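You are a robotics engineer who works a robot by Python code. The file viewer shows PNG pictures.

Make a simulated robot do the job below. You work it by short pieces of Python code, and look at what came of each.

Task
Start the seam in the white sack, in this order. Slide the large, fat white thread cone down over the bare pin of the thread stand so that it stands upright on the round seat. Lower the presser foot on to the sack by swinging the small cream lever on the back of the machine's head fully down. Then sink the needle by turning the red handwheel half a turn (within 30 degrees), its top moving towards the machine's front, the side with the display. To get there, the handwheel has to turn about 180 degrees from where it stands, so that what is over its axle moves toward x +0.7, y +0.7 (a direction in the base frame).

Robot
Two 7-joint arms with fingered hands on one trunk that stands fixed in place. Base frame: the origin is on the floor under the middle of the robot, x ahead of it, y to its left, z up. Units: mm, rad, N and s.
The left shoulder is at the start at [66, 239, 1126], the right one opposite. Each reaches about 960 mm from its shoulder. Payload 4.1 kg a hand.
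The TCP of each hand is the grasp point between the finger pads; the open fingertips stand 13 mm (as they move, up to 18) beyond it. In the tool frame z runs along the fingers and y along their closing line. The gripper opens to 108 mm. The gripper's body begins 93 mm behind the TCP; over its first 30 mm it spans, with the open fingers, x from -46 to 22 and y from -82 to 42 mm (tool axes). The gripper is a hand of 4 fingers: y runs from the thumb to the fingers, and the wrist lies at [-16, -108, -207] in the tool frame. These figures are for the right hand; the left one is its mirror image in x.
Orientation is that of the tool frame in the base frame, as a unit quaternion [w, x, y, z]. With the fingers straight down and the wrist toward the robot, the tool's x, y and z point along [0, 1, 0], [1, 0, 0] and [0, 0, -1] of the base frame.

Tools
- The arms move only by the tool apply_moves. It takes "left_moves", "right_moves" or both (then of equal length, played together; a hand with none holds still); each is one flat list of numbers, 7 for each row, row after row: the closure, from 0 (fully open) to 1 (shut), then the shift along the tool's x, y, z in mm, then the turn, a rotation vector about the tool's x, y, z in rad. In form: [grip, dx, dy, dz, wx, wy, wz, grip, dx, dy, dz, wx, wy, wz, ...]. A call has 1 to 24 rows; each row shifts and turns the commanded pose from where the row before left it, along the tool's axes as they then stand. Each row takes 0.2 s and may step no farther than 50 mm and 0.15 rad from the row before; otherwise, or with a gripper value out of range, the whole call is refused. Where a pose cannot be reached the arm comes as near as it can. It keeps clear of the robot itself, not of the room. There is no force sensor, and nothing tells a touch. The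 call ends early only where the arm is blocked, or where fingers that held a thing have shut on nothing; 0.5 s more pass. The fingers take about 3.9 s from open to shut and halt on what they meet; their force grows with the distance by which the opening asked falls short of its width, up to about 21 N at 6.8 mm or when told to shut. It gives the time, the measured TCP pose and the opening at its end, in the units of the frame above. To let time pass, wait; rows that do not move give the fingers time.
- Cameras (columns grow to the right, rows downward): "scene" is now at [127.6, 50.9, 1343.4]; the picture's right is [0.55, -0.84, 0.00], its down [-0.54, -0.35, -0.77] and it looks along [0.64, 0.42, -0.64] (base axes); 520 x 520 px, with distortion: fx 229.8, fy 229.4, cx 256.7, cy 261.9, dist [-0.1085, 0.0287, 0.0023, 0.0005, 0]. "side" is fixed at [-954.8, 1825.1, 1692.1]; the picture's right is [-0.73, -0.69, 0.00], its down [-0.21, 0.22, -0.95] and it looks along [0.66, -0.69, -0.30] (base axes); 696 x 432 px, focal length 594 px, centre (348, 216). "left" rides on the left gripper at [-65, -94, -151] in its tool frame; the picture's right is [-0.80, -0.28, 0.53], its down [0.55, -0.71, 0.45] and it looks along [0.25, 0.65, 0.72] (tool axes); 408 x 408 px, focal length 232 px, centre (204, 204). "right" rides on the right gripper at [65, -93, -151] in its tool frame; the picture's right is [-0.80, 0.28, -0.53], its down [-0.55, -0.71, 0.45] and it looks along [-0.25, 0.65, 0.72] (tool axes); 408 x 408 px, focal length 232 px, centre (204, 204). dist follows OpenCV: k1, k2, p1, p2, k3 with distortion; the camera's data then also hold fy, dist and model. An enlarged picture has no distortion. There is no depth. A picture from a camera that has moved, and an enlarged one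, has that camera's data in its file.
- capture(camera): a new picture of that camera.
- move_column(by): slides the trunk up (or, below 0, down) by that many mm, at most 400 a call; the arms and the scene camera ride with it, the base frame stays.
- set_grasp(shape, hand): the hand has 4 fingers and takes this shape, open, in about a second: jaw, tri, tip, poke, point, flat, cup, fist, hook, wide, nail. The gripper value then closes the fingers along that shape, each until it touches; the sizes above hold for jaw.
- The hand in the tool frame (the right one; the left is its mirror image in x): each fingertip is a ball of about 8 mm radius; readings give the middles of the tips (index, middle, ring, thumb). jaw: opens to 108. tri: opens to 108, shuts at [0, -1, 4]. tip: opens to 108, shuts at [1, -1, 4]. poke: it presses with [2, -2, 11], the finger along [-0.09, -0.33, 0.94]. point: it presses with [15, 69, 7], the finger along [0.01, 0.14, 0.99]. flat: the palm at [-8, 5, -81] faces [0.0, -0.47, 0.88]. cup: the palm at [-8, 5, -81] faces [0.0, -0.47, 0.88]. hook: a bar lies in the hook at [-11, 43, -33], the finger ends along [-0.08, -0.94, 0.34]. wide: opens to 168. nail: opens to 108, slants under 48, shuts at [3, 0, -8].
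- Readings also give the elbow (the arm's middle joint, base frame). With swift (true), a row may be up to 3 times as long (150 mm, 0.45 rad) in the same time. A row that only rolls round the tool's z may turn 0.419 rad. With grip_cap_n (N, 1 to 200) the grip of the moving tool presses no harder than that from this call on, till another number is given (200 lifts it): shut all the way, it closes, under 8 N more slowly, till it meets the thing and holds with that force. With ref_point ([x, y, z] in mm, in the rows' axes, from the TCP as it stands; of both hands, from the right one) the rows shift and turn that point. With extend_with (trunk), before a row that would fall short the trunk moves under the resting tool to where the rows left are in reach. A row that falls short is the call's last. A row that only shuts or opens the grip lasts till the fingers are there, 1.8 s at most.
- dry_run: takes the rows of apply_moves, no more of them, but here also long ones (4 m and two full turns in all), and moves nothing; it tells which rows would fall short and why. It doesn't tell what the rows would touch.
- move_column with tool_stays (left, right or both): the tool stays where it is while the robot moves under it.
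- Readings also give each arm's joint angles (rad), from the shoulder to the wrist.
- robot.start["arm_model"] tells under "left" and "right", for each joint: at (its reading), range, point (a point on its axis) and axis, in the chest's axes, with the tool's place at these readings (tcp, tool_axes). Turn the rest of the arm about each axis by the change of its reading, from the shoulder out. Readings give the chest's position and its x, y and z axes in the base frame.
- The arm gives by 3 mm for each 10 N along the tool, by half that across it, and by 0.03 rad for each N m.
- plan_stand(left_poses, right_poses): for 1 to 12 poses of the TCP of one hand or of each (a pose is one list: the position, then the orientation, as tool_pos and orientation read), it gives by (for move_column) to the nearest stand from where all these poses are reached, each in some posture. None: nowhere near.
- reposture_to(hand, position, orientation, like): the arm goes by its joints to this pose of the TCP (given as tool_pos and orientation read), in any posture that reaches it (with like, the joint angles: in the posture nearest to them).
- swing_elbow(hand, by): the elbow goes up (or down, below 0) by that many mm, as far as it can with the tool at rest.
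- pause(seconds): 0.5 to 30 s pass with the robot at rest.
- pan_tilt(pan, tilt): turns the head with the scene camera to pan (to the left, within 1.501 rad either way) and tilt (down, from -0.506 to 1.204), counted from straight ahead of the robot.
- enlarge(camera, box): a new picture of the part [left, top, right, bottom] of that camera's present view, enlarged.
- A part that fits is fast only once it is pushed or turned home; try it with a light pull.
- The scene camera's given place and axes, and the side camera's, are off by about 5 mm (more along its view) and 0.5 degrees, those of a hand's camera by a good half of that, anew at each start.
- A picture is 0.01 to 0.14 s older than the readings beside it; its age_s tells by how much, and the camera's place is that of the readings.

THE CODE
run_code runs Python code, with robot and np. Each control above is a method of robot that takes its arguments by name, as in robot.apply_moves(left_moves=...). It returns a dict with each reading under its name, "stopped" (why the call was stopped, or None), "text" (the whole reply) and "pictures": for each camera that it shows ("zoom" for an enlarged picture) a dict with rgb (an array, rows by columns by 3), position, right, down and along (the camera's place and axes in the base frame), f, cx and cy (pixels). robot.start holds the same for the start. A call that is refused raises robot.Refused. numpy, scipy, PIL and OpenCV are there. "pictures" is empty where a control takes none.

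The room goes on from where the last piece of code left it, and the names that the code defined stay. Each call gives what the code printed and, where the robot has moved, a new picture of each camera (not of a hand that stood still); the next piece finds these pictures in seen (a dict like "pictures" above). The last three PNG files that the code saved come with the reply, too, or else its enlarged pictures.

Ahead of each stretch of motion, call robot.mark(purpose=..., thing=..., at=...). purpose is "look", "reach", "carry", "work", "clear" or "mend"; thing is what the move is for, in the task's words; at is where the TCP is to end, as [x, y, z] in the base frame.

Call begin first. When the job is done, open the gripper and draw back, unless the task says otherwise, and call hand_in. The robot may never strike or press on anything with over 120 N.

Request:
begin()

```text
The code runs in /workdir/runs/start0.
time: 0.0
left_tool_pos: [403.2, 541.3, 1191.0]
left_orientation: [0.0, 0.707, 0.707, -0.001]
left_opening: 107.5
left_shape: jaw
left_fingertips: [[-9.2, 61.2, 4.4], [9.5, 62.4, 3.8], [28.8, 61.8, -0.7], [6.8, -60.9, 1.7]]
left_joint angles: [-0.182, 1.567, 1.047, 2.089, 1.712, -1.751, 0.49]
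left_elbow: [64.2, 622.7, 1151.0]
right_tool_pos: [484.6, 52.8, 1131.1]
right_orientation: [-0.001, 0.707, 0.707, -0.001]
right_opening: 107.7
right_shape: jaw
right_fingertips: [[10.0, 60.7, 3.6], [-9.8, 62.4, 3.6], [-28.2, 62.0, -0.3], [-7.4, -60.9, 1.7]]
right_joint angles: [1.96, 0.679, -1.159, 1.848, -1.705, 1.695, -1.562]
right_elbow: [423.4, -297.9, 1331.0]
trunk travel left (down, up): [-632.0, 308.0]
chest position: [2.2, 2.5, 1125.8]
chest axes: [[1.0, 0.0, -0.0029], [0.0, 1.0, -0.0022], [0.0029, 0.0022, 1.0]]
head pan, tilt: [0.578, 0.691]
at 0 s; pictures: scene, right, left, side
```

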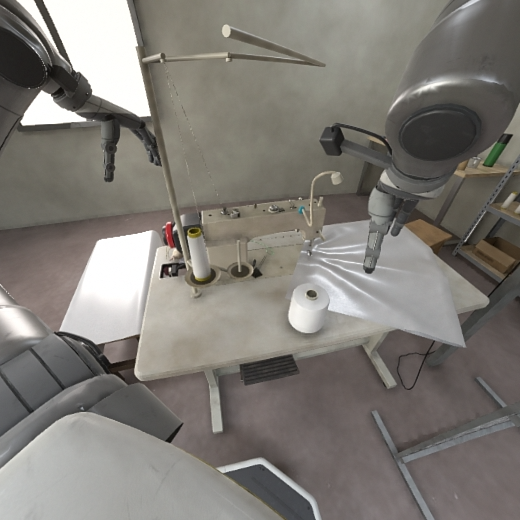

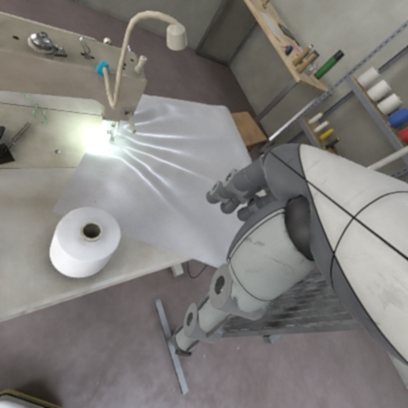

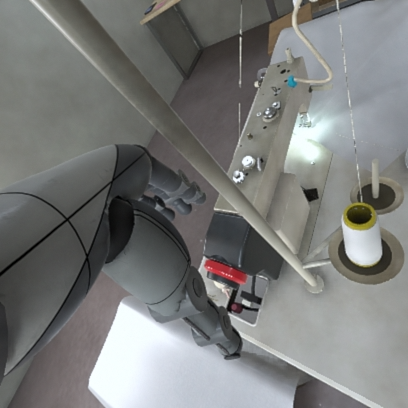

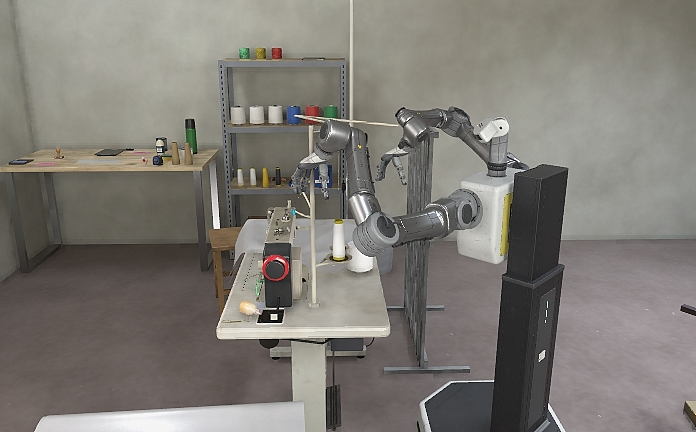

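```python
import numpy as np, cv2
from PIL import Image
print(robot.start.keys())
for k,v in robot.start['pictures'].items():
    print(k,{a:(b if a!='rgb' else b.shape) for a,b in v.items()})
print(robot.start['arm_model'])
def save(p,name):
    Image.fromarray(p['rgb']).save(name)
Z={}
def zoom(cam,box,name):
    r=robot.enlarge(camera=cam,box=box)
    p=r['pictures']['zoom']; Z[name]=p; save(p,name+'.png')
    print(name,{a:(b if a!='rgb' else b.shape) for a,b in p.items()})
    return p
zoom('scene',[150,170,350,370],'s1')
zoom('scene',[270,190,360,280],'s2')
zoom('scene',[150,200,260,310],'s3')
```

```text
dict_keys(['stopped', 'text', 'time', 'left_tool_pos', 'left_orientation', 'left_opening', 'left_shape', 'left_fingertips', 'left_joint angles', 'left_elbow', 'right_tool_pos', 'right_orientation', 'right_opening', 'right_shape', 'right_fingertips', 'right_joint angles', 'right_elbow', 'trunk travel left (down, up)', 'chest position', 'chest axes', 'head pan, tilt', 'pictures', 'arm_model'])
scene {'position': array([ 127.6,   50.9, 1343.4]), 'right': array([ 5.456e-01, -8.380e-01,  2.000e-04]), 'down': array([-0.5362, -0.3493, -0.7684]), 'along': array([ 0.644 ,  0.4191, -0.6399]), 'f': 229.8, 'cx': 256.7, 'cy': 261.9, 'fy': 229.4, 'dist': array([-0.1085,  0.0287,  0.0023,  0.0005,  0.    ]), 'model': 'radial', 'age_s': 0.03, 'rgb': (520, 520, 3)}
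right {'position': array([ 391.2,  117. , 1281.3]), 'right': array([ 0.2831, -0.7978,  0.5323]), 'down': array([-0.7064, -0.5488, -0.447 ]), 'along': array([ 0.6488, -0.2495, -0.7189]), 'f': 231.9, 'cx': 204.0, 'cy': 204.0, 'age_s': 0.032, 'rgb': (408, 408, 3)}
left {'position': array([ 309.9,  476.4, 1342.6]), 'right': array([-0.284 , -0.7986, -0.5306]), 'down': array([-0.7064,  0.5484, -0.4475]), 'along': array([ 0.6484,  0.2478, -0.7198]), 'f': 231.9, 'cx': 204.0, 'cy': 204.0, 'age_s': 0.022, 'rgb': (408, 408, 3)}
side {'position': array([-954.8, 1825.1, 1692.1]), 'right': array([-0.7262, -0.6875,  0.    ]), 'down': array([-0.207 ,  0.2186, -0.9536]), 'along': array([ 0.6556, -0.6925, -0.301 ]), 'f': 593.5, 'cx': 348.0, 'cy': 216.0, 'age_s': 0.096, 'rgb': (432, 696, 3)}
{'left': {'at': [-0.18186, 1.56818, 1.04667, 2.08829, 1.71269, -1.75022, 0.49114], 'range': [[-1.15192, 2.96706], [-0.40143, 2.56563], [-2.56563, 2.56563], [0.03491, 2.51327], [-2.86234, 2.86234], [-2.00713, 2.00713], [-3.00197, 3.00197]], 'point': [[66.8, 163.2, 0.8], [62.8, 236.7, 1.3], [56.6, 351.4, 1.8], [62.3, 620.0, 27.1], [132.4, 598.6, 109.5], [287.6, 551.2, 277.7], [320.9, 551.4, 234.0]], 'axis': [[0.0009, -0.9547, -0.2976], [0.984, 0.0538, -0.1699], [0.0539, -0.9985, -0.004], [0.7669, 0.044, -0.6403], [-0.5825, 0.4667, -0.6655], [-0.3753, -0.8807, -0.2891], [-0.6056, -0.0031, 0.7958]], 'slides': [False, False, False, False, False, False, False], 'tcp': [396.8, 535.8, 71.2], 'tool_axes': [[-0.0001, 1.0, 0.0039], [1.0, 0.0, 0.0047], [0.0047, 0.0039, -1.0]]}, 'right': {'at': [1.96018, 0.67858, -1.1582, 1.84883, -1.70588, 1.69471, -1.56172], 'range': [[-1.15192, 2.96706], [-0.40143, 2.56563], [-2.56563, 2.56563], [0.03491, 2.51327], [-2.86234, 2.86234], [-2.00713, 2.00713], [-3.00197, 3.00197]],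 'point': [[66.8, -168.1, 0.1], [86.8, -232.9, 28.7], [185.4, -261.6, 80.2], [420.5, -298.2, 207.5], [439.3, -192.7, 233.2], [369.2, 29.6, 215.4], [402.5, 29.7, 171.6]], 'axis': [[-0.0008, -0.956, 0.2935], [0.3821, -0.2715, -0.8833], [0.8584, -0.2498, 0.4481], [-0.4873, -0.1239, 0.8644], [-0.0814, 0.992, 0.0964], [-0.7958, -0.0065, -0.6055], [0.6055, 0.0025, -0.7959]], 'slides': [False, False, False, False, False, False, False], 'tcp': [478.4, 46.4, 9.0], 'tool_axes': [[0.0006, 1.0, 0.0036], [1.0, -0.0007, 0.0046], [0.0046, 0.0036, -1.0]]}}
s1 {'position': array([ 127.6,   50.9, 1343.4]), 'right': array([ 5.456e-01, -8.380e-01,  2.000e-04]), 'down': array([-0.5362, -0.3493, -0.7684]), 'along': array([ 0.644 ,  0.4191, -0.6399]), 'f': 571.0, 'cx': 278.2, 'cy': 239.2, 'age_s': 0.03, 'rgb': (520, 520, 3)}
s2 {'position': array([ 127.6,   50.9, 1343.4]), 'right': array([ 5.456e-01, -8.380e-01,  2.000e-04]), 'down': array([-0.5362, -0.3493, -0.7684]), 'along': array([ 0.644 ,  0.4191, -0.6399]), 'f': 1278.3, 'cx': -73.8, 'cy': 416.4, 'age_s': 0.03, 'rgb': (520, 520, 3)}
s3 {'position': array([ 127.6,   50.9, 1343.4]), 'right': array([ 5.456e-01, -8.380e-01,  2.000e-04]), 'down': array([-0.5362, -0.3493, -0.7684]), 'along': array([ 0.644 ,  0.4191, -0.6399]), 'f': 1051.9, 'cx': 504.8, 'cy': 293.8, 'age_s': 0.03, 'rgb': (520, 520, 3)}
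at 0 s; pictures: s1.png, s2.png, s3.png
```

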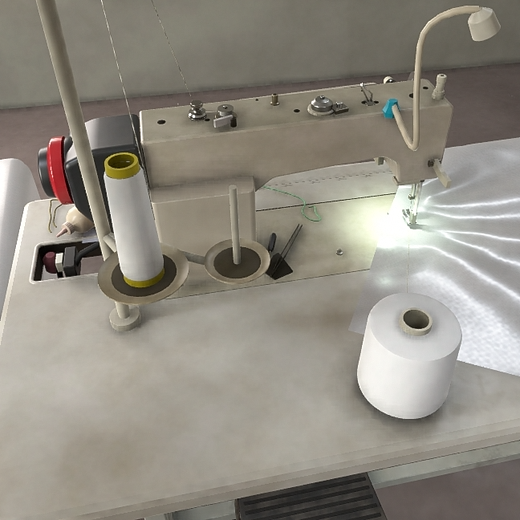

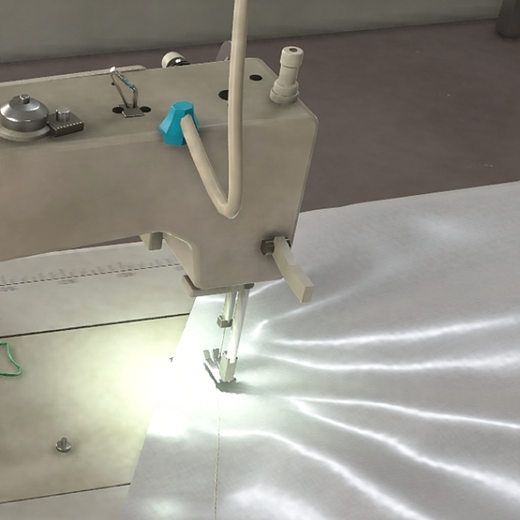

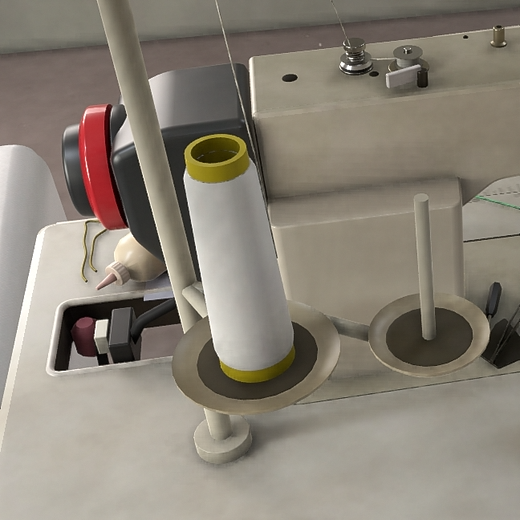

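```python
zoom('side',[220,180,400,340],'d1')
zoom('side',[245,235,325,315],'d2')
zoom('side',[270,90,450,270],'d3')
```

```text
d1 {'position': array([-954.8, 1825.1, 1692.1]), 'right': array([-0.7262, -0.6875,  0.    ]), 'down': array([-0.207 ,  0.2186, -0.9536]), 'along': array([ 0.6556, -0.6925, -0.301 ]), 'f': 1602.3, 'cx': 450.6, 'cy': 97.2, 'age_s': 0.096, 'rgb': (432, 696, 3)}
d2 {'position': array([-954.8, 1825.1, 1692.1]), 'right': array([-0.7262, -0.6875,  0.    ]), 'down': array([-0.207 ,  0.2186, -0.9536]), 'along': array([ 0.6556, -0.6925, -0.301 ]), 'f': 3204.7, 'cx': 688.2, 'cy': -102.6, 'age_s': 0.096, 'rgb': (432, 696, 3)}
d3 {'position': array([-954.8, 1825.1, 1692.1]), 'right': array([-0.7262, -0.6875,  0.    ]), 'down': array([-0.207 ,  0.2186, -0.9536]), 'along': array([ 0.6556, -0.6925, -0.301 ]), 'f': 1424.3, 'cx': 319.2, 'cy': 302.4, 'age_s': 0.096, 'rgb': (432, 696, 3)}
at 0 s; pictures: d1.png, d2.png, d3.png
```

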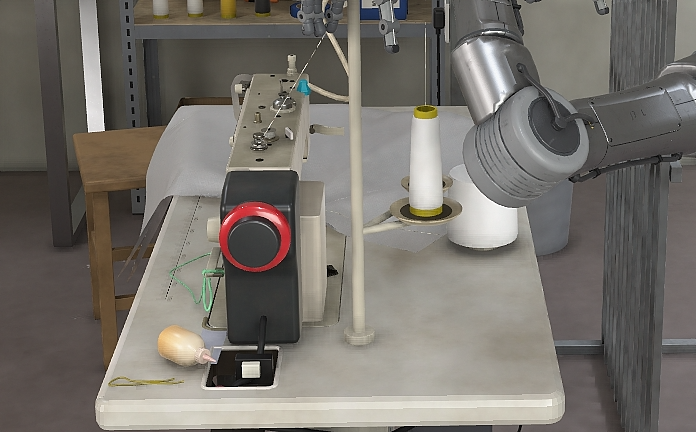

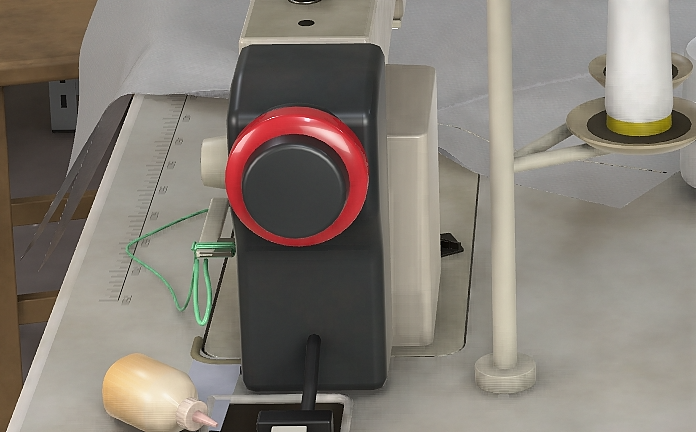

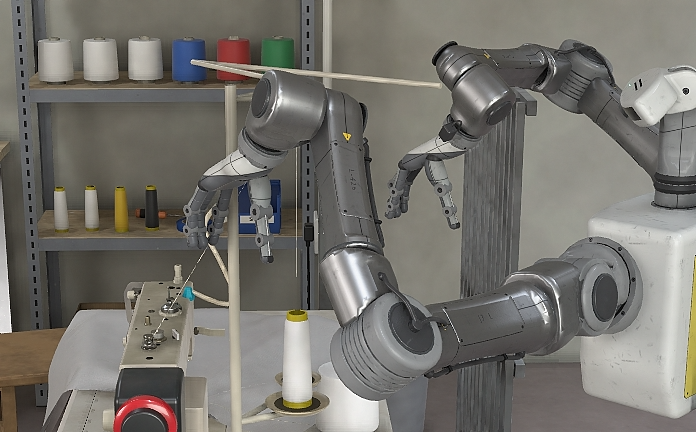

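```python
zoom('right',[30,180,150,300],'r1')
zoom('right',[70,80,170,180],'r2')
zoom('right',[0,0,204,204],'r3')
```

```text
r1 {'position': array([ 391.2,  117. , 1281.3]), 'right': array([ 0.2831, -0.7978,  0.5323]), 'down': array([-0.7064, -0.5488, -0.447 ]), 'along': array([ 0.6488, -0.2495, -0.7189]), 'f': 788.3, 'cx': 591.6, 'cy': 81.6, 'age_s': 0.032, 'rgb': (408, 408, 3)}
r2 {'position': array([ 391.2,  117. , 1281.3]), 'right': array([ 0.2831, -0.7978,  0.5323]), 'down': array([-0.7064, -0.5488, -0.447 ]), 'along': array([ 0.6488, -0.2495, -0.7189]), 'f': 945.9, 'cx': 546.7, 'cy': 505.9, 'age_s': 0.032, 'rgb': (408, 408, 3)}
r3 {'position': array([ 391.2,  117. , 1281.3]), 'right': array([ 0.2831, -0.7978,  0.5323]), 'down': array([-0.7064, -0.5488, -0.447 ]), 'along': array([ 0.6488, -0.2495, -0.7189]), 'f': 463.7, 'cx': 408.0, 'cy': 408.0, 'age_s': 0.032, 'rgb': (408, 408, 3)}
at 0 s; pictures: r1.png, r2.png, r3.png
```

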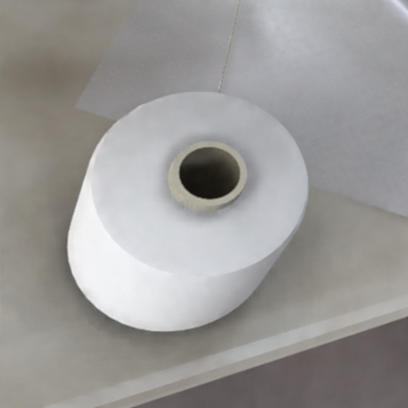

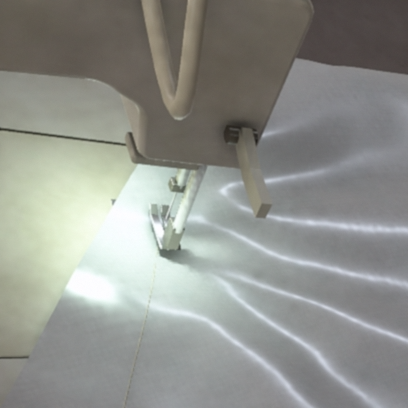

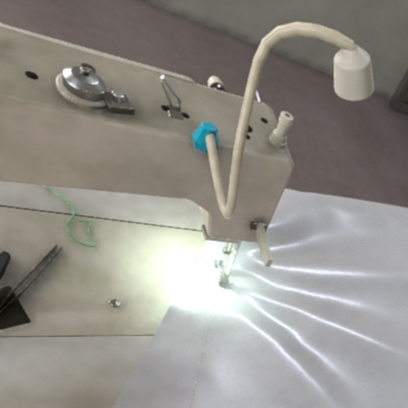

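```python
zoom('left',[288,140,408,290],'l1')
zoom('left',[180,220,290,330],'l2')
zoom('left',[240,40,360,160],'l3')
```

```text
l1 {'position': array([ 309.9,  476.4, 1342.6]), 'right': array([-0.284 , -0.7986, -0.5306]), 'down': array([-0.7064,  0.5484, -0.4475]), 'along': array([ 0.6484,  0.2478, -0.7198]), 'f': 630.6, 'cx': -146.9, 'cy': 174.1, 'age_s': 0.022, 'rgb': (408, 408, 3)}
l2 {'position': array([ 309.9,  476.4, 1342.6]), 'right': array([-0.284 , -0.7986, -0.5306]), 'down': array([-0.7064,  0.5484, -0.4475]), 'along': array([ 0.6484,  0.2478, -0.7198]), 'f': 860.0, 'cx': 89.0, 'cy': -59.3, 'age_s': 0.022, 'rgb': (408, 408, 3)}
l3 {'position': array([ 309.9,  476.4, 1342.6]), 'right': array([-0.284 , -0.7986, -0.5306]), 'down': array([-0.7064,  0.5484, -0.4475]), 'along': array([ 0.6484,  0.2478, -0.7198]), 'f': 788.3, 'cx': -122.4, 'cy': 557.6, 'age_s': 0.022, 'rgb': (408, 408, 3)}
at 0 s; pictures: l1.png, l2.png, l3.png
```

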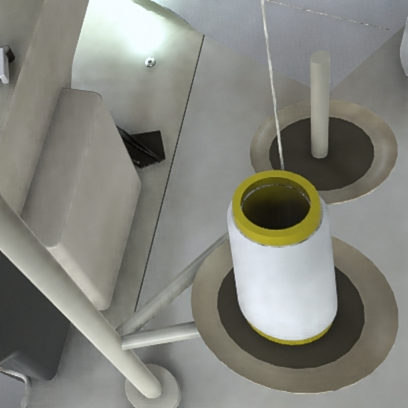

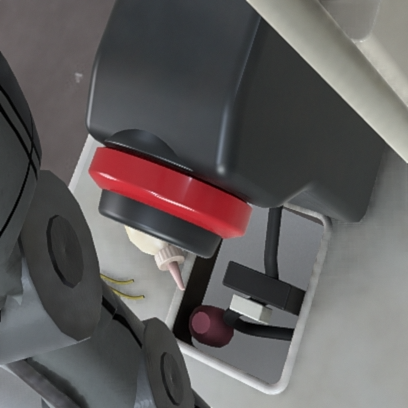

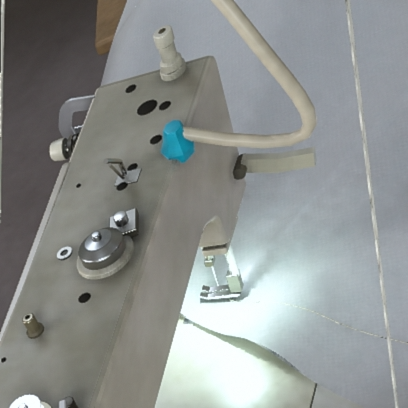

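```python
def ray(p,u,v):
    if 'dist' in p:
        K=np.array([[p['f'],0,p['cx']],[0,p.get('fy',p['f']),p['cy']],[0,0,1]])
        xy=cv2.undistortPointsIter(np.array([[[u,v]]],float),K,np.array(p['dist']),None,None,(3,100,1e-9))[0,0]
        x,y=xy
    else:
        x=(u-p['cx'])/p['f']; y=(v-p['cy'])/p['f']
    d=np.array(p['along'])+x*np.array(p['right'])+y*np.array(p['down'])
    return np.array(p['position'],float), d/np.linalg.norm(d)
def proj(p,X):
    X=np.atleast_2d(X)-p['position']
    z=X@p['along']; x=X@p['right']/z; y=X@p['down']/z
    if 'dist' in p:
        k1,k2,p1,p2,k3=p['dist']; r2=x*x+y*y
        s=1+k1*r2+k2*r2*r2+k3*r2**3
        x,y=x*s+2*p1*x*y+p2*(r2+2*x*x), y*s+p1*(r2+2*y*y)+2*p2*x*y
    return np.c_[p['cx']+p['f']*x,p['cy']+p.get('fy',p['f'])*y]
def tri(*obs):
    A=np.zeros((3,3));b=np.zeros(3);R=[]
    for p,u,v in obs:
        if isinstance(p,str): p=Z[p]
        o,d=ray(p,u,v);M=np.eye(3)-np.outer(d,d);A+=M;b+=M@o;R.append((o,M))
    X=np.linalg.solve(A,b)
    return X.round(1),[round(float(np.linalg.norm(M@(X-o))),1) for o,M in R]
def onz(p,u,v,z):
    if isinstance(p,str): p=Z[p]
    o,d=ray(p,u,v);return o+d*(z-o[2])/d[2]
np.set_printoptions(suppress=True,precision=3,linewidth=150)
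for k,v in robot.start['pictures'].items(): Z[k+'0']=v
print('pin top',tri(('s3',421,197),('l1',320,57)))
print('pin base',tri(('s3',429,336),('l1',320,153)))
print('cone hole top',tri(('s1',417,319),('r1',209,172)))
print('yellow cone top',tri(('s3',216,150),('l1',276,202),('d1',425,108)))
print('lever tip',tri(('s2',307,294),('r2',263,211),('l3',314,158),('d1',343,131)))
print('lever pivot',tri(('s2',277,245),('r2',243,134),('l3',243,163)))
print('pressure knob top',tri(('s2',292,50),('r3',287,116),('l3',162,33),('d1',291,56)))
print('blue top',tri(('s2',182,106),('r3',208,128),('l3',174,127),('d1',303,81)))
print('screw on bed',tri(('s2',64,443),('r3',114,302),('l1',150,62)))
print('pole base',tri(('s3',222,432),('l1',152,389),('d2',505,366)))
print('lamp bend',tri(('s2',231,212),('r2',179,112),('l3',308,128)))
print('lamp head',tri(('s1',484,24),('r3',353,73)))
```

```text
pin top (array([ 486.5,  338.7, 1026.8]), [1.9, 1.9])
pin base (array([486. , 338.9, 928.5]), [1.9, 1.9])
cone hole top (array([553.6, 148.6, 890.9]), [3.4, 3.4])
yellow cone top (array([ 422.9,  413.4, 1059.6]), [4.7, 5.8, 5.4])
lever tip (array([807.1, 206.6, 887.7]), [8.3, 4.2, 6.3, 5.0])
lever pivot (array([830.7, 239. , 904.1]), [4.8, 4.9, 4.1])
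pressure knob top (array([ 863.1,  261.5, 1012.5]), [8.6, 3.8, 5.9, 6.4])
blue top (array([792.6, 299.5, 994.8]), [8.5, 2.9, 6.1, 6.1])
screw on bed (array([730.2, 328.2, 766.4]), [5.6, 5.3, 4.9])
pole base (array([454. , 510.7, 765.5]), [6.9, 6.6, 4.3])
lamp bend (array([734.4, 241.2, 975.9]), [4.7, 4.8, 2.6])
lamp head (array([ 729.6,  192. , 1142.2]), [2.5, 2.5])
at 0 s; pictures: none, as the robot has not moved
```

```python
zoom('scene',[125,0,335,210],'s4')
zoom('side',[285,95,415,145],'d4')
zoom('scene',[270,265,350,345],'s5')
```

```text
s4 {'position': array([ 127.6,   50.9, 1343.4]), 'right': array([ 0.546, -0.838,  0.   ]), 'down': array([-0.536, -0.349, -0.768]), 'along': array([ 0.644,  0.419, -0.64 ]), 'f': 491.9, 'cx': 324.5, 'cy': 632.1, 'age_s': 0.03, 'rgb': (520, 520, 3)}
d4 {'position': array([-954.8, 1825.1, 1692.1]), 'right': array([-0.726, -0.688,  0.   ]), 'down': array([-0.207,  0.219, -0.954]), 'along': array([ 0.656, -0.693, -0.301]), 'f': 3177.3, 'cx': 337.3, 'cy': 730.0, 'age_s': 0.096, 'rgb': (432, 696, 3)}
s5 {'position': array([ 127.6,   50.9, 1343.4]), 'right': array([ 0.546, -0.838,  0.   ]), 'down': array([-0.536, -0.349, -0.768]), 'along': array([ 0.644,  0.419, -0.64 ]), 'f': 1443.6, 'cx': -83.4, 'cy': -18.5, 'age_s': 0.03, 'rgb': (520, 520, 3)}
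at 0 s; pictures: s4.png, d4.png, s5.png
```

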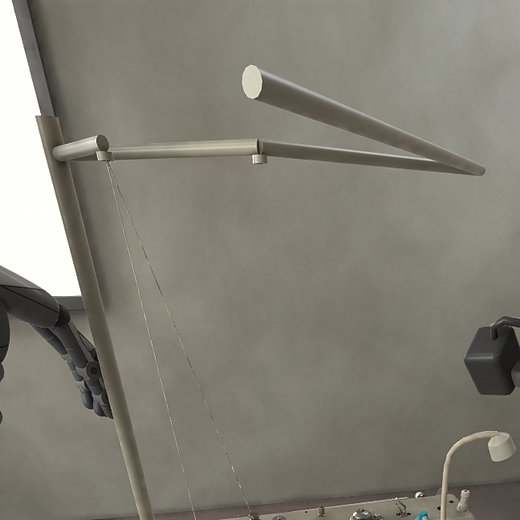

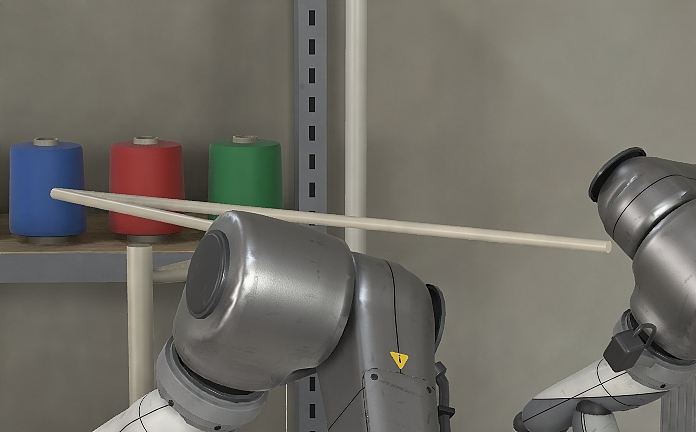

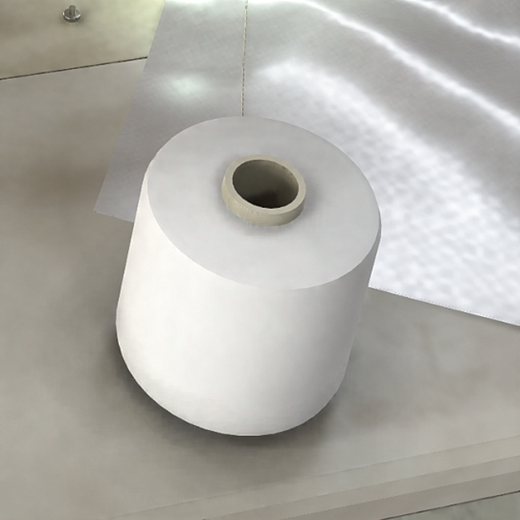

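```python
zoom('scene',[330,170,440,280],'s6')
zoom('scene',[70,90,180,200],'s7')
zoom('side',[280,110,440,210],'d5')
```

```text
s6 {'position': array([ 127.6,   50.9, 1343.4]), 'right': array([ 0.546, -0.838,  0.   ]), 'down': array([-0.536, -0.349, -0.768]), 'along': array([ 0.644,  0.419, -0.64 ]), 'f': 959.9, 'cx': -309.6, 'cy': 429.9, 'age_s': 0.03, 'rgb': (520, 520, 3)}
s7 {'position': array([ 127.6,   50.9, 1343.4]), 'right': array([ 0.546, -0.838,  0.   ]), 'down': array([-0.536, -0.349, -0.768]), 'along': array([ 0.644,  0.419, -0.64 ]), 'f': 918.7, 'cx': 833.3, 'cy': 772.6, 'age_s': 0.03, 'rgb': (520, 520, 3)}
d5 {'position': array([-954.8, 1825.1, 1692.1]), 'right': array([-0.726, -0.688,  0.   ]), 'down': array([-0.207,  0.219, -0.954]), 'along': array([ 0.656, -0.693, -0.301]), 'f': 2563.7, 'cx': 296.2, 'cy': 457.9, 'age_s': 0.096, 'rgb': (432, 696, 3)}
at 0 s; pictures: s6.png, s7.png, d5.png
```

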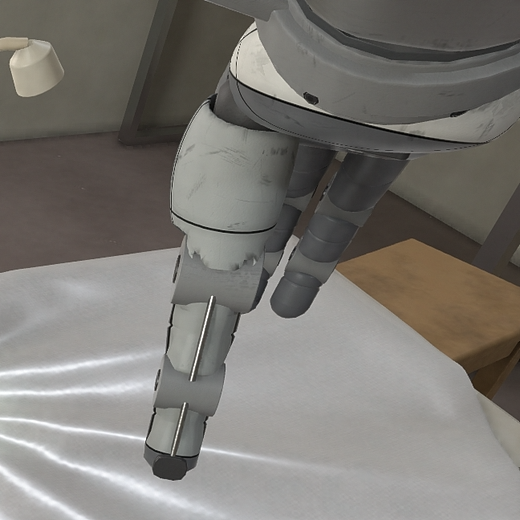

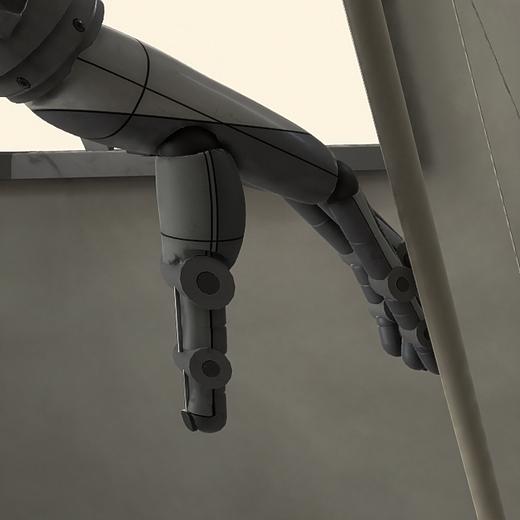

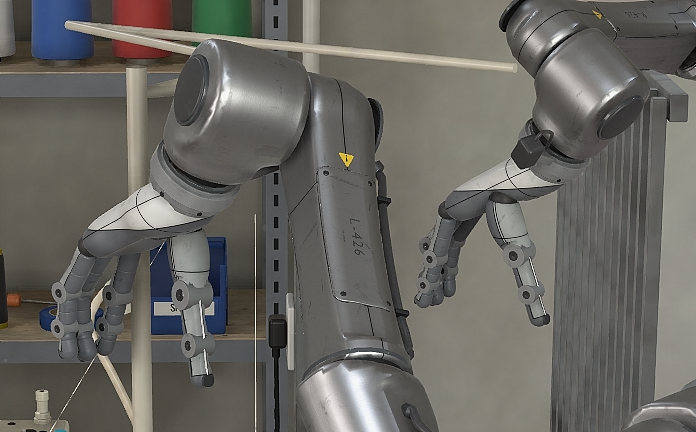

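```python
from scipy.spatial.transform import Rotation as Rot
print('vertex',tri(('s4',483,170),('d4',55,194)))
print('end',tri(('s4',252,82),('d4',608,247)))
print('pole top',tri(('s4',47,117),('d4',139,247)))
def Rq(q): return Rot.from_quat([q[1],q[2],q[3],q[0]]).as_matrix()
def qR(R):
    q=Rot.from_matrix(R).as_quat(); return [q[3],q[0],q[1],q[2]]
S=robot.start
for h in ['left','right']:
    R=Rq(S[h+'_orientation']); T=np.array(S[h+'_fingertips'])@R.T+S[h+'_tool_pos']
    print(h,T)
    for n in ['s6','s7','d5']: print(n,proj(Z[n],T).round(0).tolist())
for u,v in [(104,156),(260,160)]:
    for z in [1330,1350,1370,1390]:
        print(u,v,z,onz('s4',u,v,z))
    o,d=ray(Z['s4'],u,v); print([ (o+d*t).round(0) for t in (440,460,480)])
```

```text
vertex (array([ 780.6,  287.8, 1377. ]), [7.1, 7.1])
end (array([ 329. ,  213.4, 1376.5]), [5.0, 5.0])
pole top (array([ 454.6,  510.4, 1397.7]), [5.9, 5.9])
left [[ 464.394  532.094 1186.526]
 [ 465.595  550.795 1187.098]
 [ 465.001  570.101 1191.572]
 [ 342.298  548.098 1189.377]]
s6 [[-716.0, 8.0], [-737.0, 1.0], [-763.0, -13.0], [-955.0, 62.0]]
s7 [[445.0, 369.0], [425.0, 362.0], [400.0, 348.0], [215.0, 421.0]]
d5 [[113.0, 336.0], [94.0, 339.0], [75.0, 338.0], [209.0, 365.0]]
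right [[ 545.29    62.8   1127.328]
 [ 546.99    43.    1127.323]
 [ 546.601   24.6   1131.225]
 [ 423.695   45.4   1129.572]]
s6 [[198.0, 285.0], [248.0, 297.0], [300.0, 302.0], [181.0, 452.0]]
s7 [[1319.0, 634.0], [1367.0, 645.0], [1417.0, 650.0], [1303.0, 794.0]]
d5 [[428.0, 288.0], [441.0, 284.0], [454.0, 277.0], [544.0, 304.0]]
104 156 1330 [   8.958  -95.441 1330.   ]
104 156 1350 [ 186.036  122.979 1350.   ]
104 156 1370 [ 363.113  341.398 1370.   ]
104 156 1390 [ 540.191  559.818 1390.   ]
[array([ 404.,  392., 1375.]), array([ 417.,  407., 1376.]), array([ 429.,  423., 1377.])]
260 160 1330 [ -21.736  -67.821 1330.   ]
260 160 1350 [ 201.153  109.375 1350.   ]
260 160 1370 [ 424.042  286.571 1370.   ]
260 160 1390 [ 646.932  463.767 1390.   ]
[array([ 471.,  324., 1374.]), array([ 487.,  336., 1376.]), array([ 502.,  349., 1377.])]
at 0 s; pictures: none, as the robot has not moved
```

```python
for uv in [(385,371),(470,370),(390,308),(445,308)]:
    print(uv,onz('side0',*uv,15))
for uv in [(375,411),(432,519),(478,378),(400,457),(519,420)]:
    print('scene',uv,onz('scene0',*uv,25))
for uv in [(158,301),(185,392),(172,345)]:
    print('right',uv,onz('right0',*uv,25))
print('table')
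for uv in [(136,378),(489,300),(160,248),(300,350)]:
    print('scene',uv,onz('scene0',*uv,760))
for uv in [(217,331),(390,328)]:
    print('side',uv,onz('side0',*uv,760))
zoom('side',[330,100,530,390],'d6')
zoom('scene',[340,220,520,520],'s8')
zoom('right',[140,220,408,408],'r4')
```

```text
(385, 371) [ 741.271 -242.962   15.   ]
(470, 370) [ 429.263 -551.242   15.   ]
(390, 308) [1183.039 -817.733   15.   ]
(445, 308) [  931.57  -1055.801    15.   ]
scene (375, 411) [ 771.928 -267.493   25.   ]
scene (432, 519) [ 495.847 -543.296   25.   ]
scene (478, 378) [1272.746 -770.037   25.   ]
scene (400, 457) [ 632.223 -414.899   25.   ]
scene (519, 420) [1127.78  -922.921   25.   ]
right (158, 301) [ 760.302 -281.456   25.   ]
right (185, 392) [ 450.314 -585.527   25.   ]
right (172, 345) [ 603.975 -441.524   25.   ]
table
scene (136, 378) [158.695 438.865 760.   ]
scene (489, 300) [ 993.035 -379.203  760.   ]
scene (160, 248) [564.103 839.907 760.   ]
scene (300, 350) [462.307 126.679 760.   ]
side (217, 331) [533.76  868.786 760.   ]
side (390, 328) [140.464 468.68  760.   ]
d6 {'position': array([-954.8, 1825.1, 1692.1]), 'right': array([-0.726, -0.688,  0.   ]), 'down': array([-0.207,  0.219, -0.954]), 'along': array([ 0.656, -0.693, -0.301]), 'f': 884.0, 'cx': 225.8, 'cy': 172.8, 'age_s': 0.096, 'rgb': (432, 696, 3)}
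s8 {'position': array([ 127.6,   50.9, 1343.4]), 'right': array([ 0.546, -0.838,  0.   ]), 'down': array([-0.536, -0.349, -0.768]), 'along': array([ 0.644,  0.419, -0.64 ]), 'f': 359.5, 'cx': 56.3, 'cy': 74.5, 'age_s': 0.03, 'rgb': (520, 520, 3)}
r4 {'position': array([ 391.2,  117. , 1281.3]), 'right': array([ 0.283, -0.798,  0.532]), 'down': array([-0.706, -0.549, -0.447]), 'along': array([ 0.649, -0.249, -0.719]), 'f': 353.0, 'cx': 97.4, 'cy': 97.4, 'age_s': 0.032, 'rgb': (408, 408, 3)}
at 0 s; pictures: d6.png, s8.png, r4.png
```

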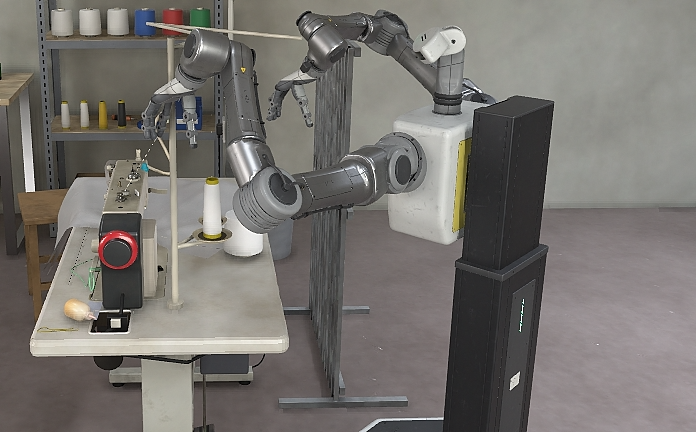

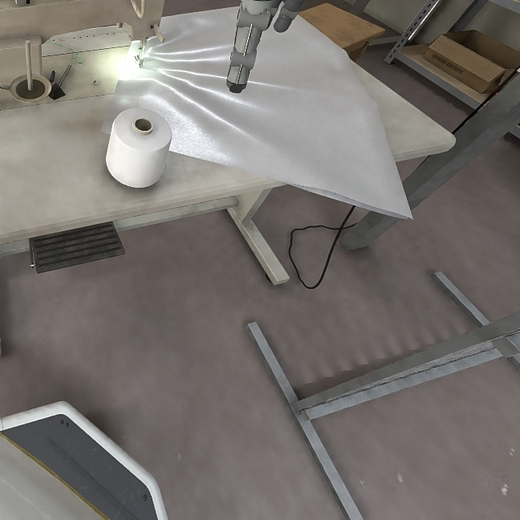

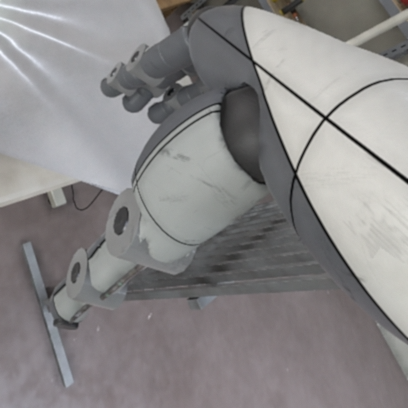

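```python
from scipy.optimize import least_squares
P={
'pin top':[('s3',421,197),('l1',320,57)],
'pin base':[('s3',429,336),('l1',320,152)],
'cone hole':[('s5',268.5,184),('r1',209,172)],
'yellow top':[('s3',216,150),('l1',276,202),('d1',425,108)],
'lever tip':[('s2',307,294),('r2',263,211),('l3',315,158),('d1',344,131)],
'knob':[('s2',292,50),('r3',287,116),('l3',162,33),('d1',291,56)],
'blue':[('s2',182,106),('r3',208,128),('l3',174,127),('d1',303,81)],
'screw':[('s2',64,443),('r3',114,302),('l1',150,62)],
'pole base':[('s3',222,434),('l1',152,389),('d2',505,366)],
'vertex':[('s4',483,170),('d4',55,194)],
'end':[('s4',252,82),('d4',608,247)],
'pole top':[('s4',47,117),('d4',139,247)],
'hole1':[('s3',290,78),('d2',306,23)],
'hole2':[('s2',256,77),('r3',265,120),('l3',131,89)],
'dome':[('s2',25,97),('r3',86,68),('l3',96,236)],
'rthumb':[('s6',174,450),('d5',539,313),('r4',64,308)],
'lthumb':[('s7',207,416),('d5',202,375),('left0',232,349)],
}
known={'rthumb':np.array([423.7,45.4,1129.6]),'lthumb':np.array([342.3,548.1,1189.4])}
camof=lambda n:{'s':0,'d':1,'r':2,'l':3}[n[0]] if not n.startswith('side') else 1
def adj(p,c):
    R=Rot.from_rotvec(c[3:]).as_matrix(); q=dict(p)
    q['position']=np.array(p['position'])+c[:3]
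    for k in ['right','down','along']: q[k]=R@np.array(p[k])
    return q
names=list(P)
X0=np.array([tri(*P[n])[0] for n in names])
def res(x):
    C=x[:24].reshape(4,6); X=x[24:].reshape(-1,3); r=[]
    for i,(sp,sr) in enumerate([(4,.007),(4,.007),(2.2,.004),(2.2,.004)]):
        r+=list(C[i,:3]/sp)+list(C[i,3:]/sr)
    for n,Xi in zip(names,X):
        for im,u,v in P[n]:
            o,d=ray(adj(Z[im],C[camof(im)]),u,v)
            e=np.cross(d,Xi-o)
            r+=list(e/(2.0 if 'thumb' in n else (1.2 if im[0]=='d' else 0.8)))
        if n in known: r+=list((Xi-known[n])/1.0)
    g=dict(zip(names,X))
    r+=list((g['pole top']-g['pole base'])[:2]/0.5)+list((g['pin top']-g['pin base'])[:2]/0.5)+[(g['end']-g['vertex'])[2]/0.5]
    return np.array(r)
sol=least_squares(res,np.r_[np.zeros(24),X0.ravel()],loss='soft_l1',x_scale=np.r_[np.tile([1,1,1,.002,.002,.002],4),np.ones(X0.size)])
C=sol.x[:24].reshape(4,6); print(C, sol.cost)
G=dict(zip(names,sol.x[24:].reshape(-1,3)))
ZA={n:adj(p,C[camof(n)]) for n,p in Z.items()}
for n in names: print(n,G[n].round(1),tri(*[(ZA[i],u,v) for i,u,v in P[n]])[1])
```

```text
[[ 1.214 -0.691  0.742 -0.007  0.005 -0.004]
 [ 0.089 -0.55  -0.146 -0.003 -0.003 -0.003]
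 [ 1.278  1.232 -0.657 -0.    -0.     0.004]
 [ 2.88   0.887  0.5   -0.002 -0.005 -0.   ]] 9.859273706678795
pin top [ 492.6  336.9 1021.3] [0.1, 0.1]
pin base [492.6 336.8 921.3] [0.5, 0.5]
cone hole [560.6 148.  879.1] [0.1, 0.1]
yellow top [ 423.7  409.2 1062.4] [0.2, 0.3, 0.4]
lever tip [802.2 204.2 894.1] [0.1, 0.4, 0.5, 0.3]
knob [ 858.8  259.3 1017.3] [0.2, 0.2, 0.0, 0.1]
blue [788.7 296.7 999.8] [0.4, 1.1, 0.9, 0.5]
screw [736.1 327.5 760.8] [0.6, 0.4, 0.3]
pole base [455.1 504.6 768.4] [0.1, 0.1, 0.1]
vertex [ 779.   282.1 1379.3] [0.2, 0.2]
end [ 327.2  208.3 1379.3] [0.0, 0.0]
pole top [ 455.2  504.4 1398.9] [0.0, 0.0]
hole1 [606.3 537.8 980. ] [0.0, 0.0]
hole2 [876.8 283.7 986.9] [0.2, 0.4, 0.2]
dome [ 745.2  377.6 1002.2] [0.4, 0.9, 0.5]
rthumb [ 423.2   45.  1129.7] [0.7, 0.6, 0.7]
lthumb [ 342.1  548.1 1189.3] [2.0, 1.6, 2.7]
at 0 s; pictures: none, as the robot has not moved
```

```python
def circ(c,ax,r,n=360):
    ax=np.array(ax,float)/np.linalg.norm(ax); a=np.cross(ax,[0,0,1.]) if abs(ax[2])<.9 else np.cross(ax,[1.,0,0]); a/=np.linalg.norm(a); b=np.cross(ax,a)
    t=np.linspace(0,2*np.pi,n); return np.array(c)+r*(np.outer(np.cos(t),a)+np.outer(np.sin(t),b))
def cd(p,pts,cc):
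    q=proj(p,cc); return [np.min(np.linalg.norm(q-np.array(x),axis=1)) for x in pts]
def overlay(p,curves,name,s=2,pts=None):
    im=cv2.resize(p['rgb'],None,fx=s,fy=s,interpolation=cv2.INTER_CUBIC).copy()
    for cc in curves:
        q=proj(p,cc)*s-0.5
        cv2.polylines(im,[np.int32(q*16)],False,(0,200,0),1,cv2.LINE_AA,4)
    if pts is not None:
        for q in proj(p,pts)*s-0.5: cv2.circle(im,(int(q[0]),int(q[1])),3,(255,0,255),-1)
    Image.fromarray(im).save(name)
c=G['cone hole']
top5=[(148,172),(155,222),(200,265),(290,290),(345,275),(381,225),(360,175),(310,133),(240,116),(180,133)]
top1=[(92,172),(105,228),(150,265),(200,275),(260,260),(308,190),(290,135),(250,102),(200,92),(140,106)]
bot5=[(116,320),(130,375),(180,418),(250,436),(310,420)]
bot1=[(68,250),(85,295),(120,321),(170,331),(220,318)]
tub5=[(224,180),(307,188),(265,153),(268,211)]
def f(x):
    r=cd(ZA['s5'],top5,circ([x[0],x[1],x[2]],[0,0,1],x[3],3000))+cd(ZA['r1'],top1,circ([x[0],x[1],x[2]],[0,0,1],x[3],3000))
    r+=cd(ZA['s5'],bot5,circ([x[0],x[1],x[4]],[0,0,1],x[5],3000))+cd(ZA['r1'],bot1,circ([x[0],x[1],x[4]],[0,0,1],x[5],3000))
    return r
s=least_squares(f,[c[0],c[1],870,48,770,54],diff_step=1e-4); print(s.x,np.round(s.fun,1))
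x=s.x
cur=[circ([x[0],x[1],x[2]],[0,0,1],x[3]),circ([x[0],x[1],x[4]],[0,0,1],x[5]),circ([x[0],x[1],x[2]+10],[0,0,1],17),circ([x[0],x[1],x[2]+10],[0,0,1],14)]
overlay(ZA['s5'],cur,'o1.png');overlay(ZA['r1'],cur,'o2.png');overlay(ZA['d1'],cur,'o3.png')
```

```text
[561.426 148.714 868.207  49.3   769.825  54.062] [3.1 2.4 0.9 1.  1.5 0.7 3.8 1.  1.4 1.2 1.9 1.2 0.3 0.3 2.1 3.3 0.3 0.1 1.7 1.5 1.3 2.1 0.  0.5 0.9 1.9 1.4 1.  0.9 2.1]
at 0 s; pictures: o1.png, o2.png, o3.png
```

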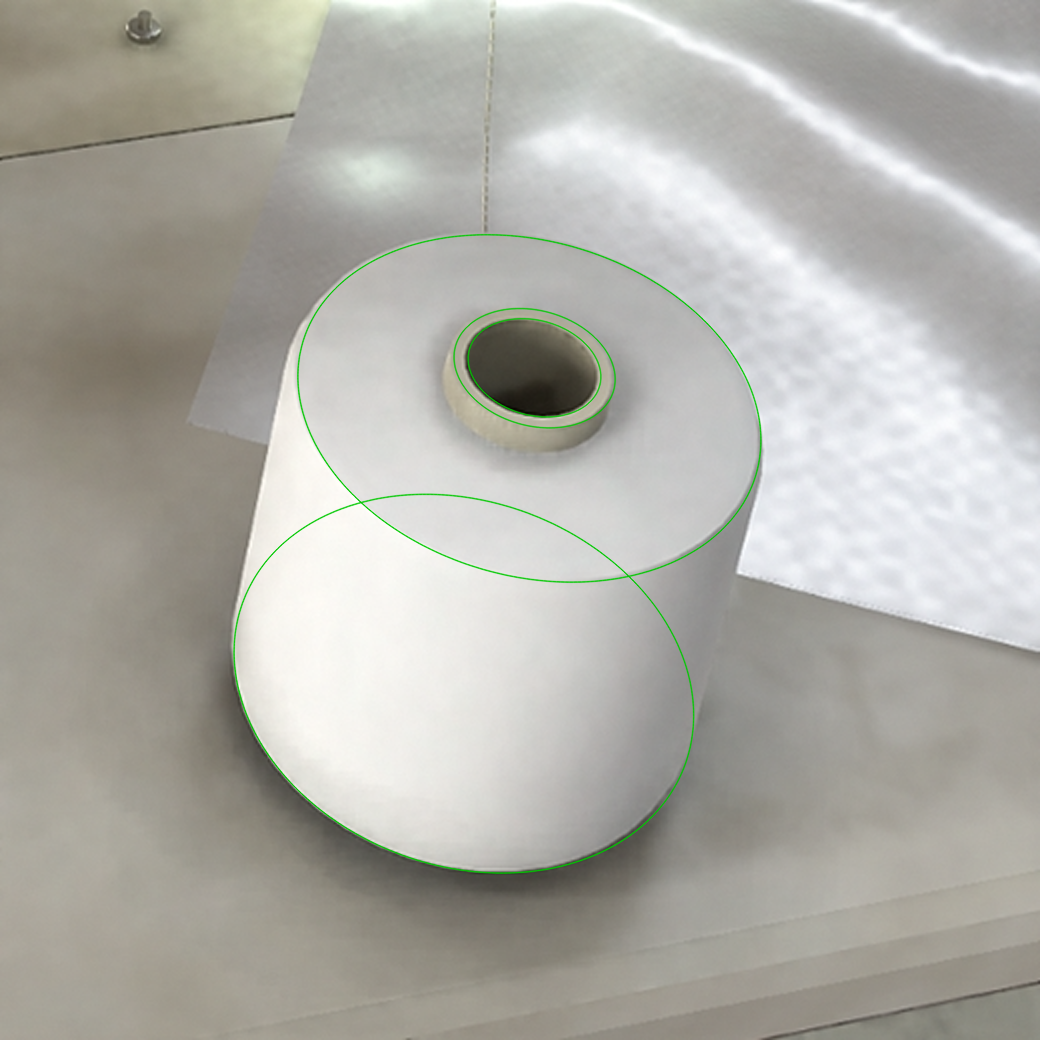

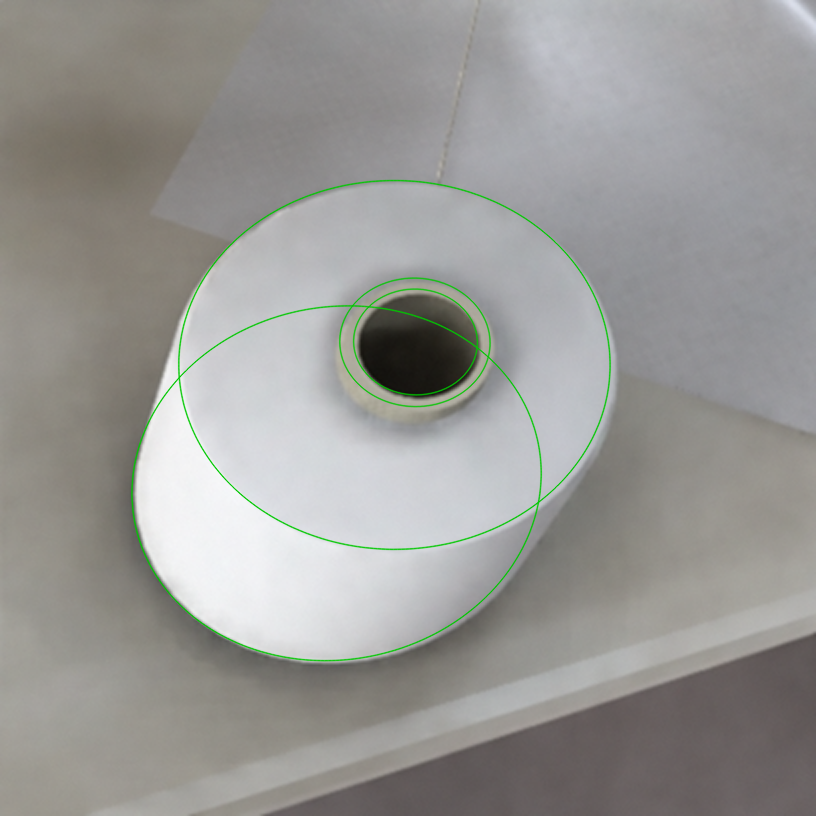

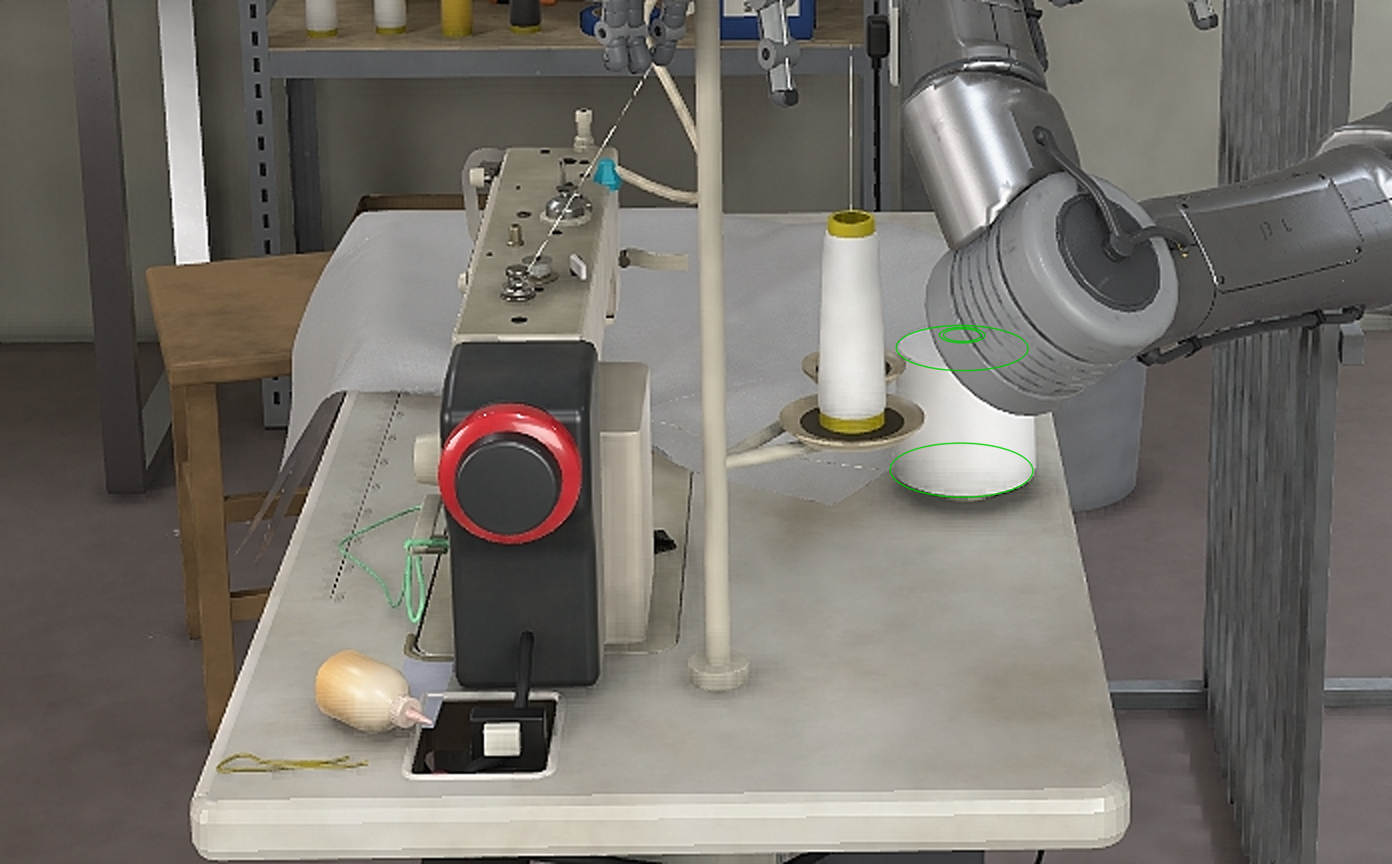

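```python
def zoomA(cam,box,name,quiet=True):
    r=robot.enlarge(camera=cam,box=box)
    p=r['pictures']['zoom']; Z[name]=p; ZA[name]=adj(p,C[camof(name)]); return ZA[name]
def grid(p,name,s=2,step=50):
    im=cv2.resize(p['rgb'],None,fx=s,fy=s,interpolation=cv2.INTER_CUBIC).copy()
    Image.fromarray(im).save(name)
zoomA('scene',[150,205,210,265],'s9'); zoomA('side',[250,245,302,290],'d7'); zoomA('left',[195,240,260,305],'l4')
for n in ['s9','d7','l4']: grid(Z[n],n+'.png')
# directions
for n,a,b,z in [('s5',(0,79),(147,57),757),('r3',(0,337),(152,336),757),('l1',(203,36),(134,310),757),('r2',(0,129),(126,145),757),('r1',(85,408),(408,302),757),('d1',(527,210),(563,398),757),('s2',(0,337),(188,314),757)]:
    A=onz(ZA[n],*a,z);B=onz(ZA[n],*b,z);print(n,A,B,np.degrees(np.arctan((B-A)[1]/(B-A)[0])))
```

```text
s5 [665.186 336.402 757.   ] [728.925 272.72  757.   ] -44.974100361853225
r3 [629.461 370.177 757.   ] [726.459 272.758 757.   ] -45.12386157527861
l1 [729.984 273.364 757.   ] [521.603 481.697 757.   ] -44.99350900228295
r2 [864.985 385.613 757.   ] [920.616 330.181 757.   ] -44.89727656836842
r1 [465.944 133.527 757.   ] [601.721   1.44  757.   ] -44.2110233030711
d1 [599.256  -3.118 757.   ] [154.909 446.312 757.   ] -45.325855169790756
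s2 [822.737 428.603 757.   ] [929.57  320.011 757.   ] -45.46783339890647
at 0 s; pictures: s9.png, d7.png, l4.png
```

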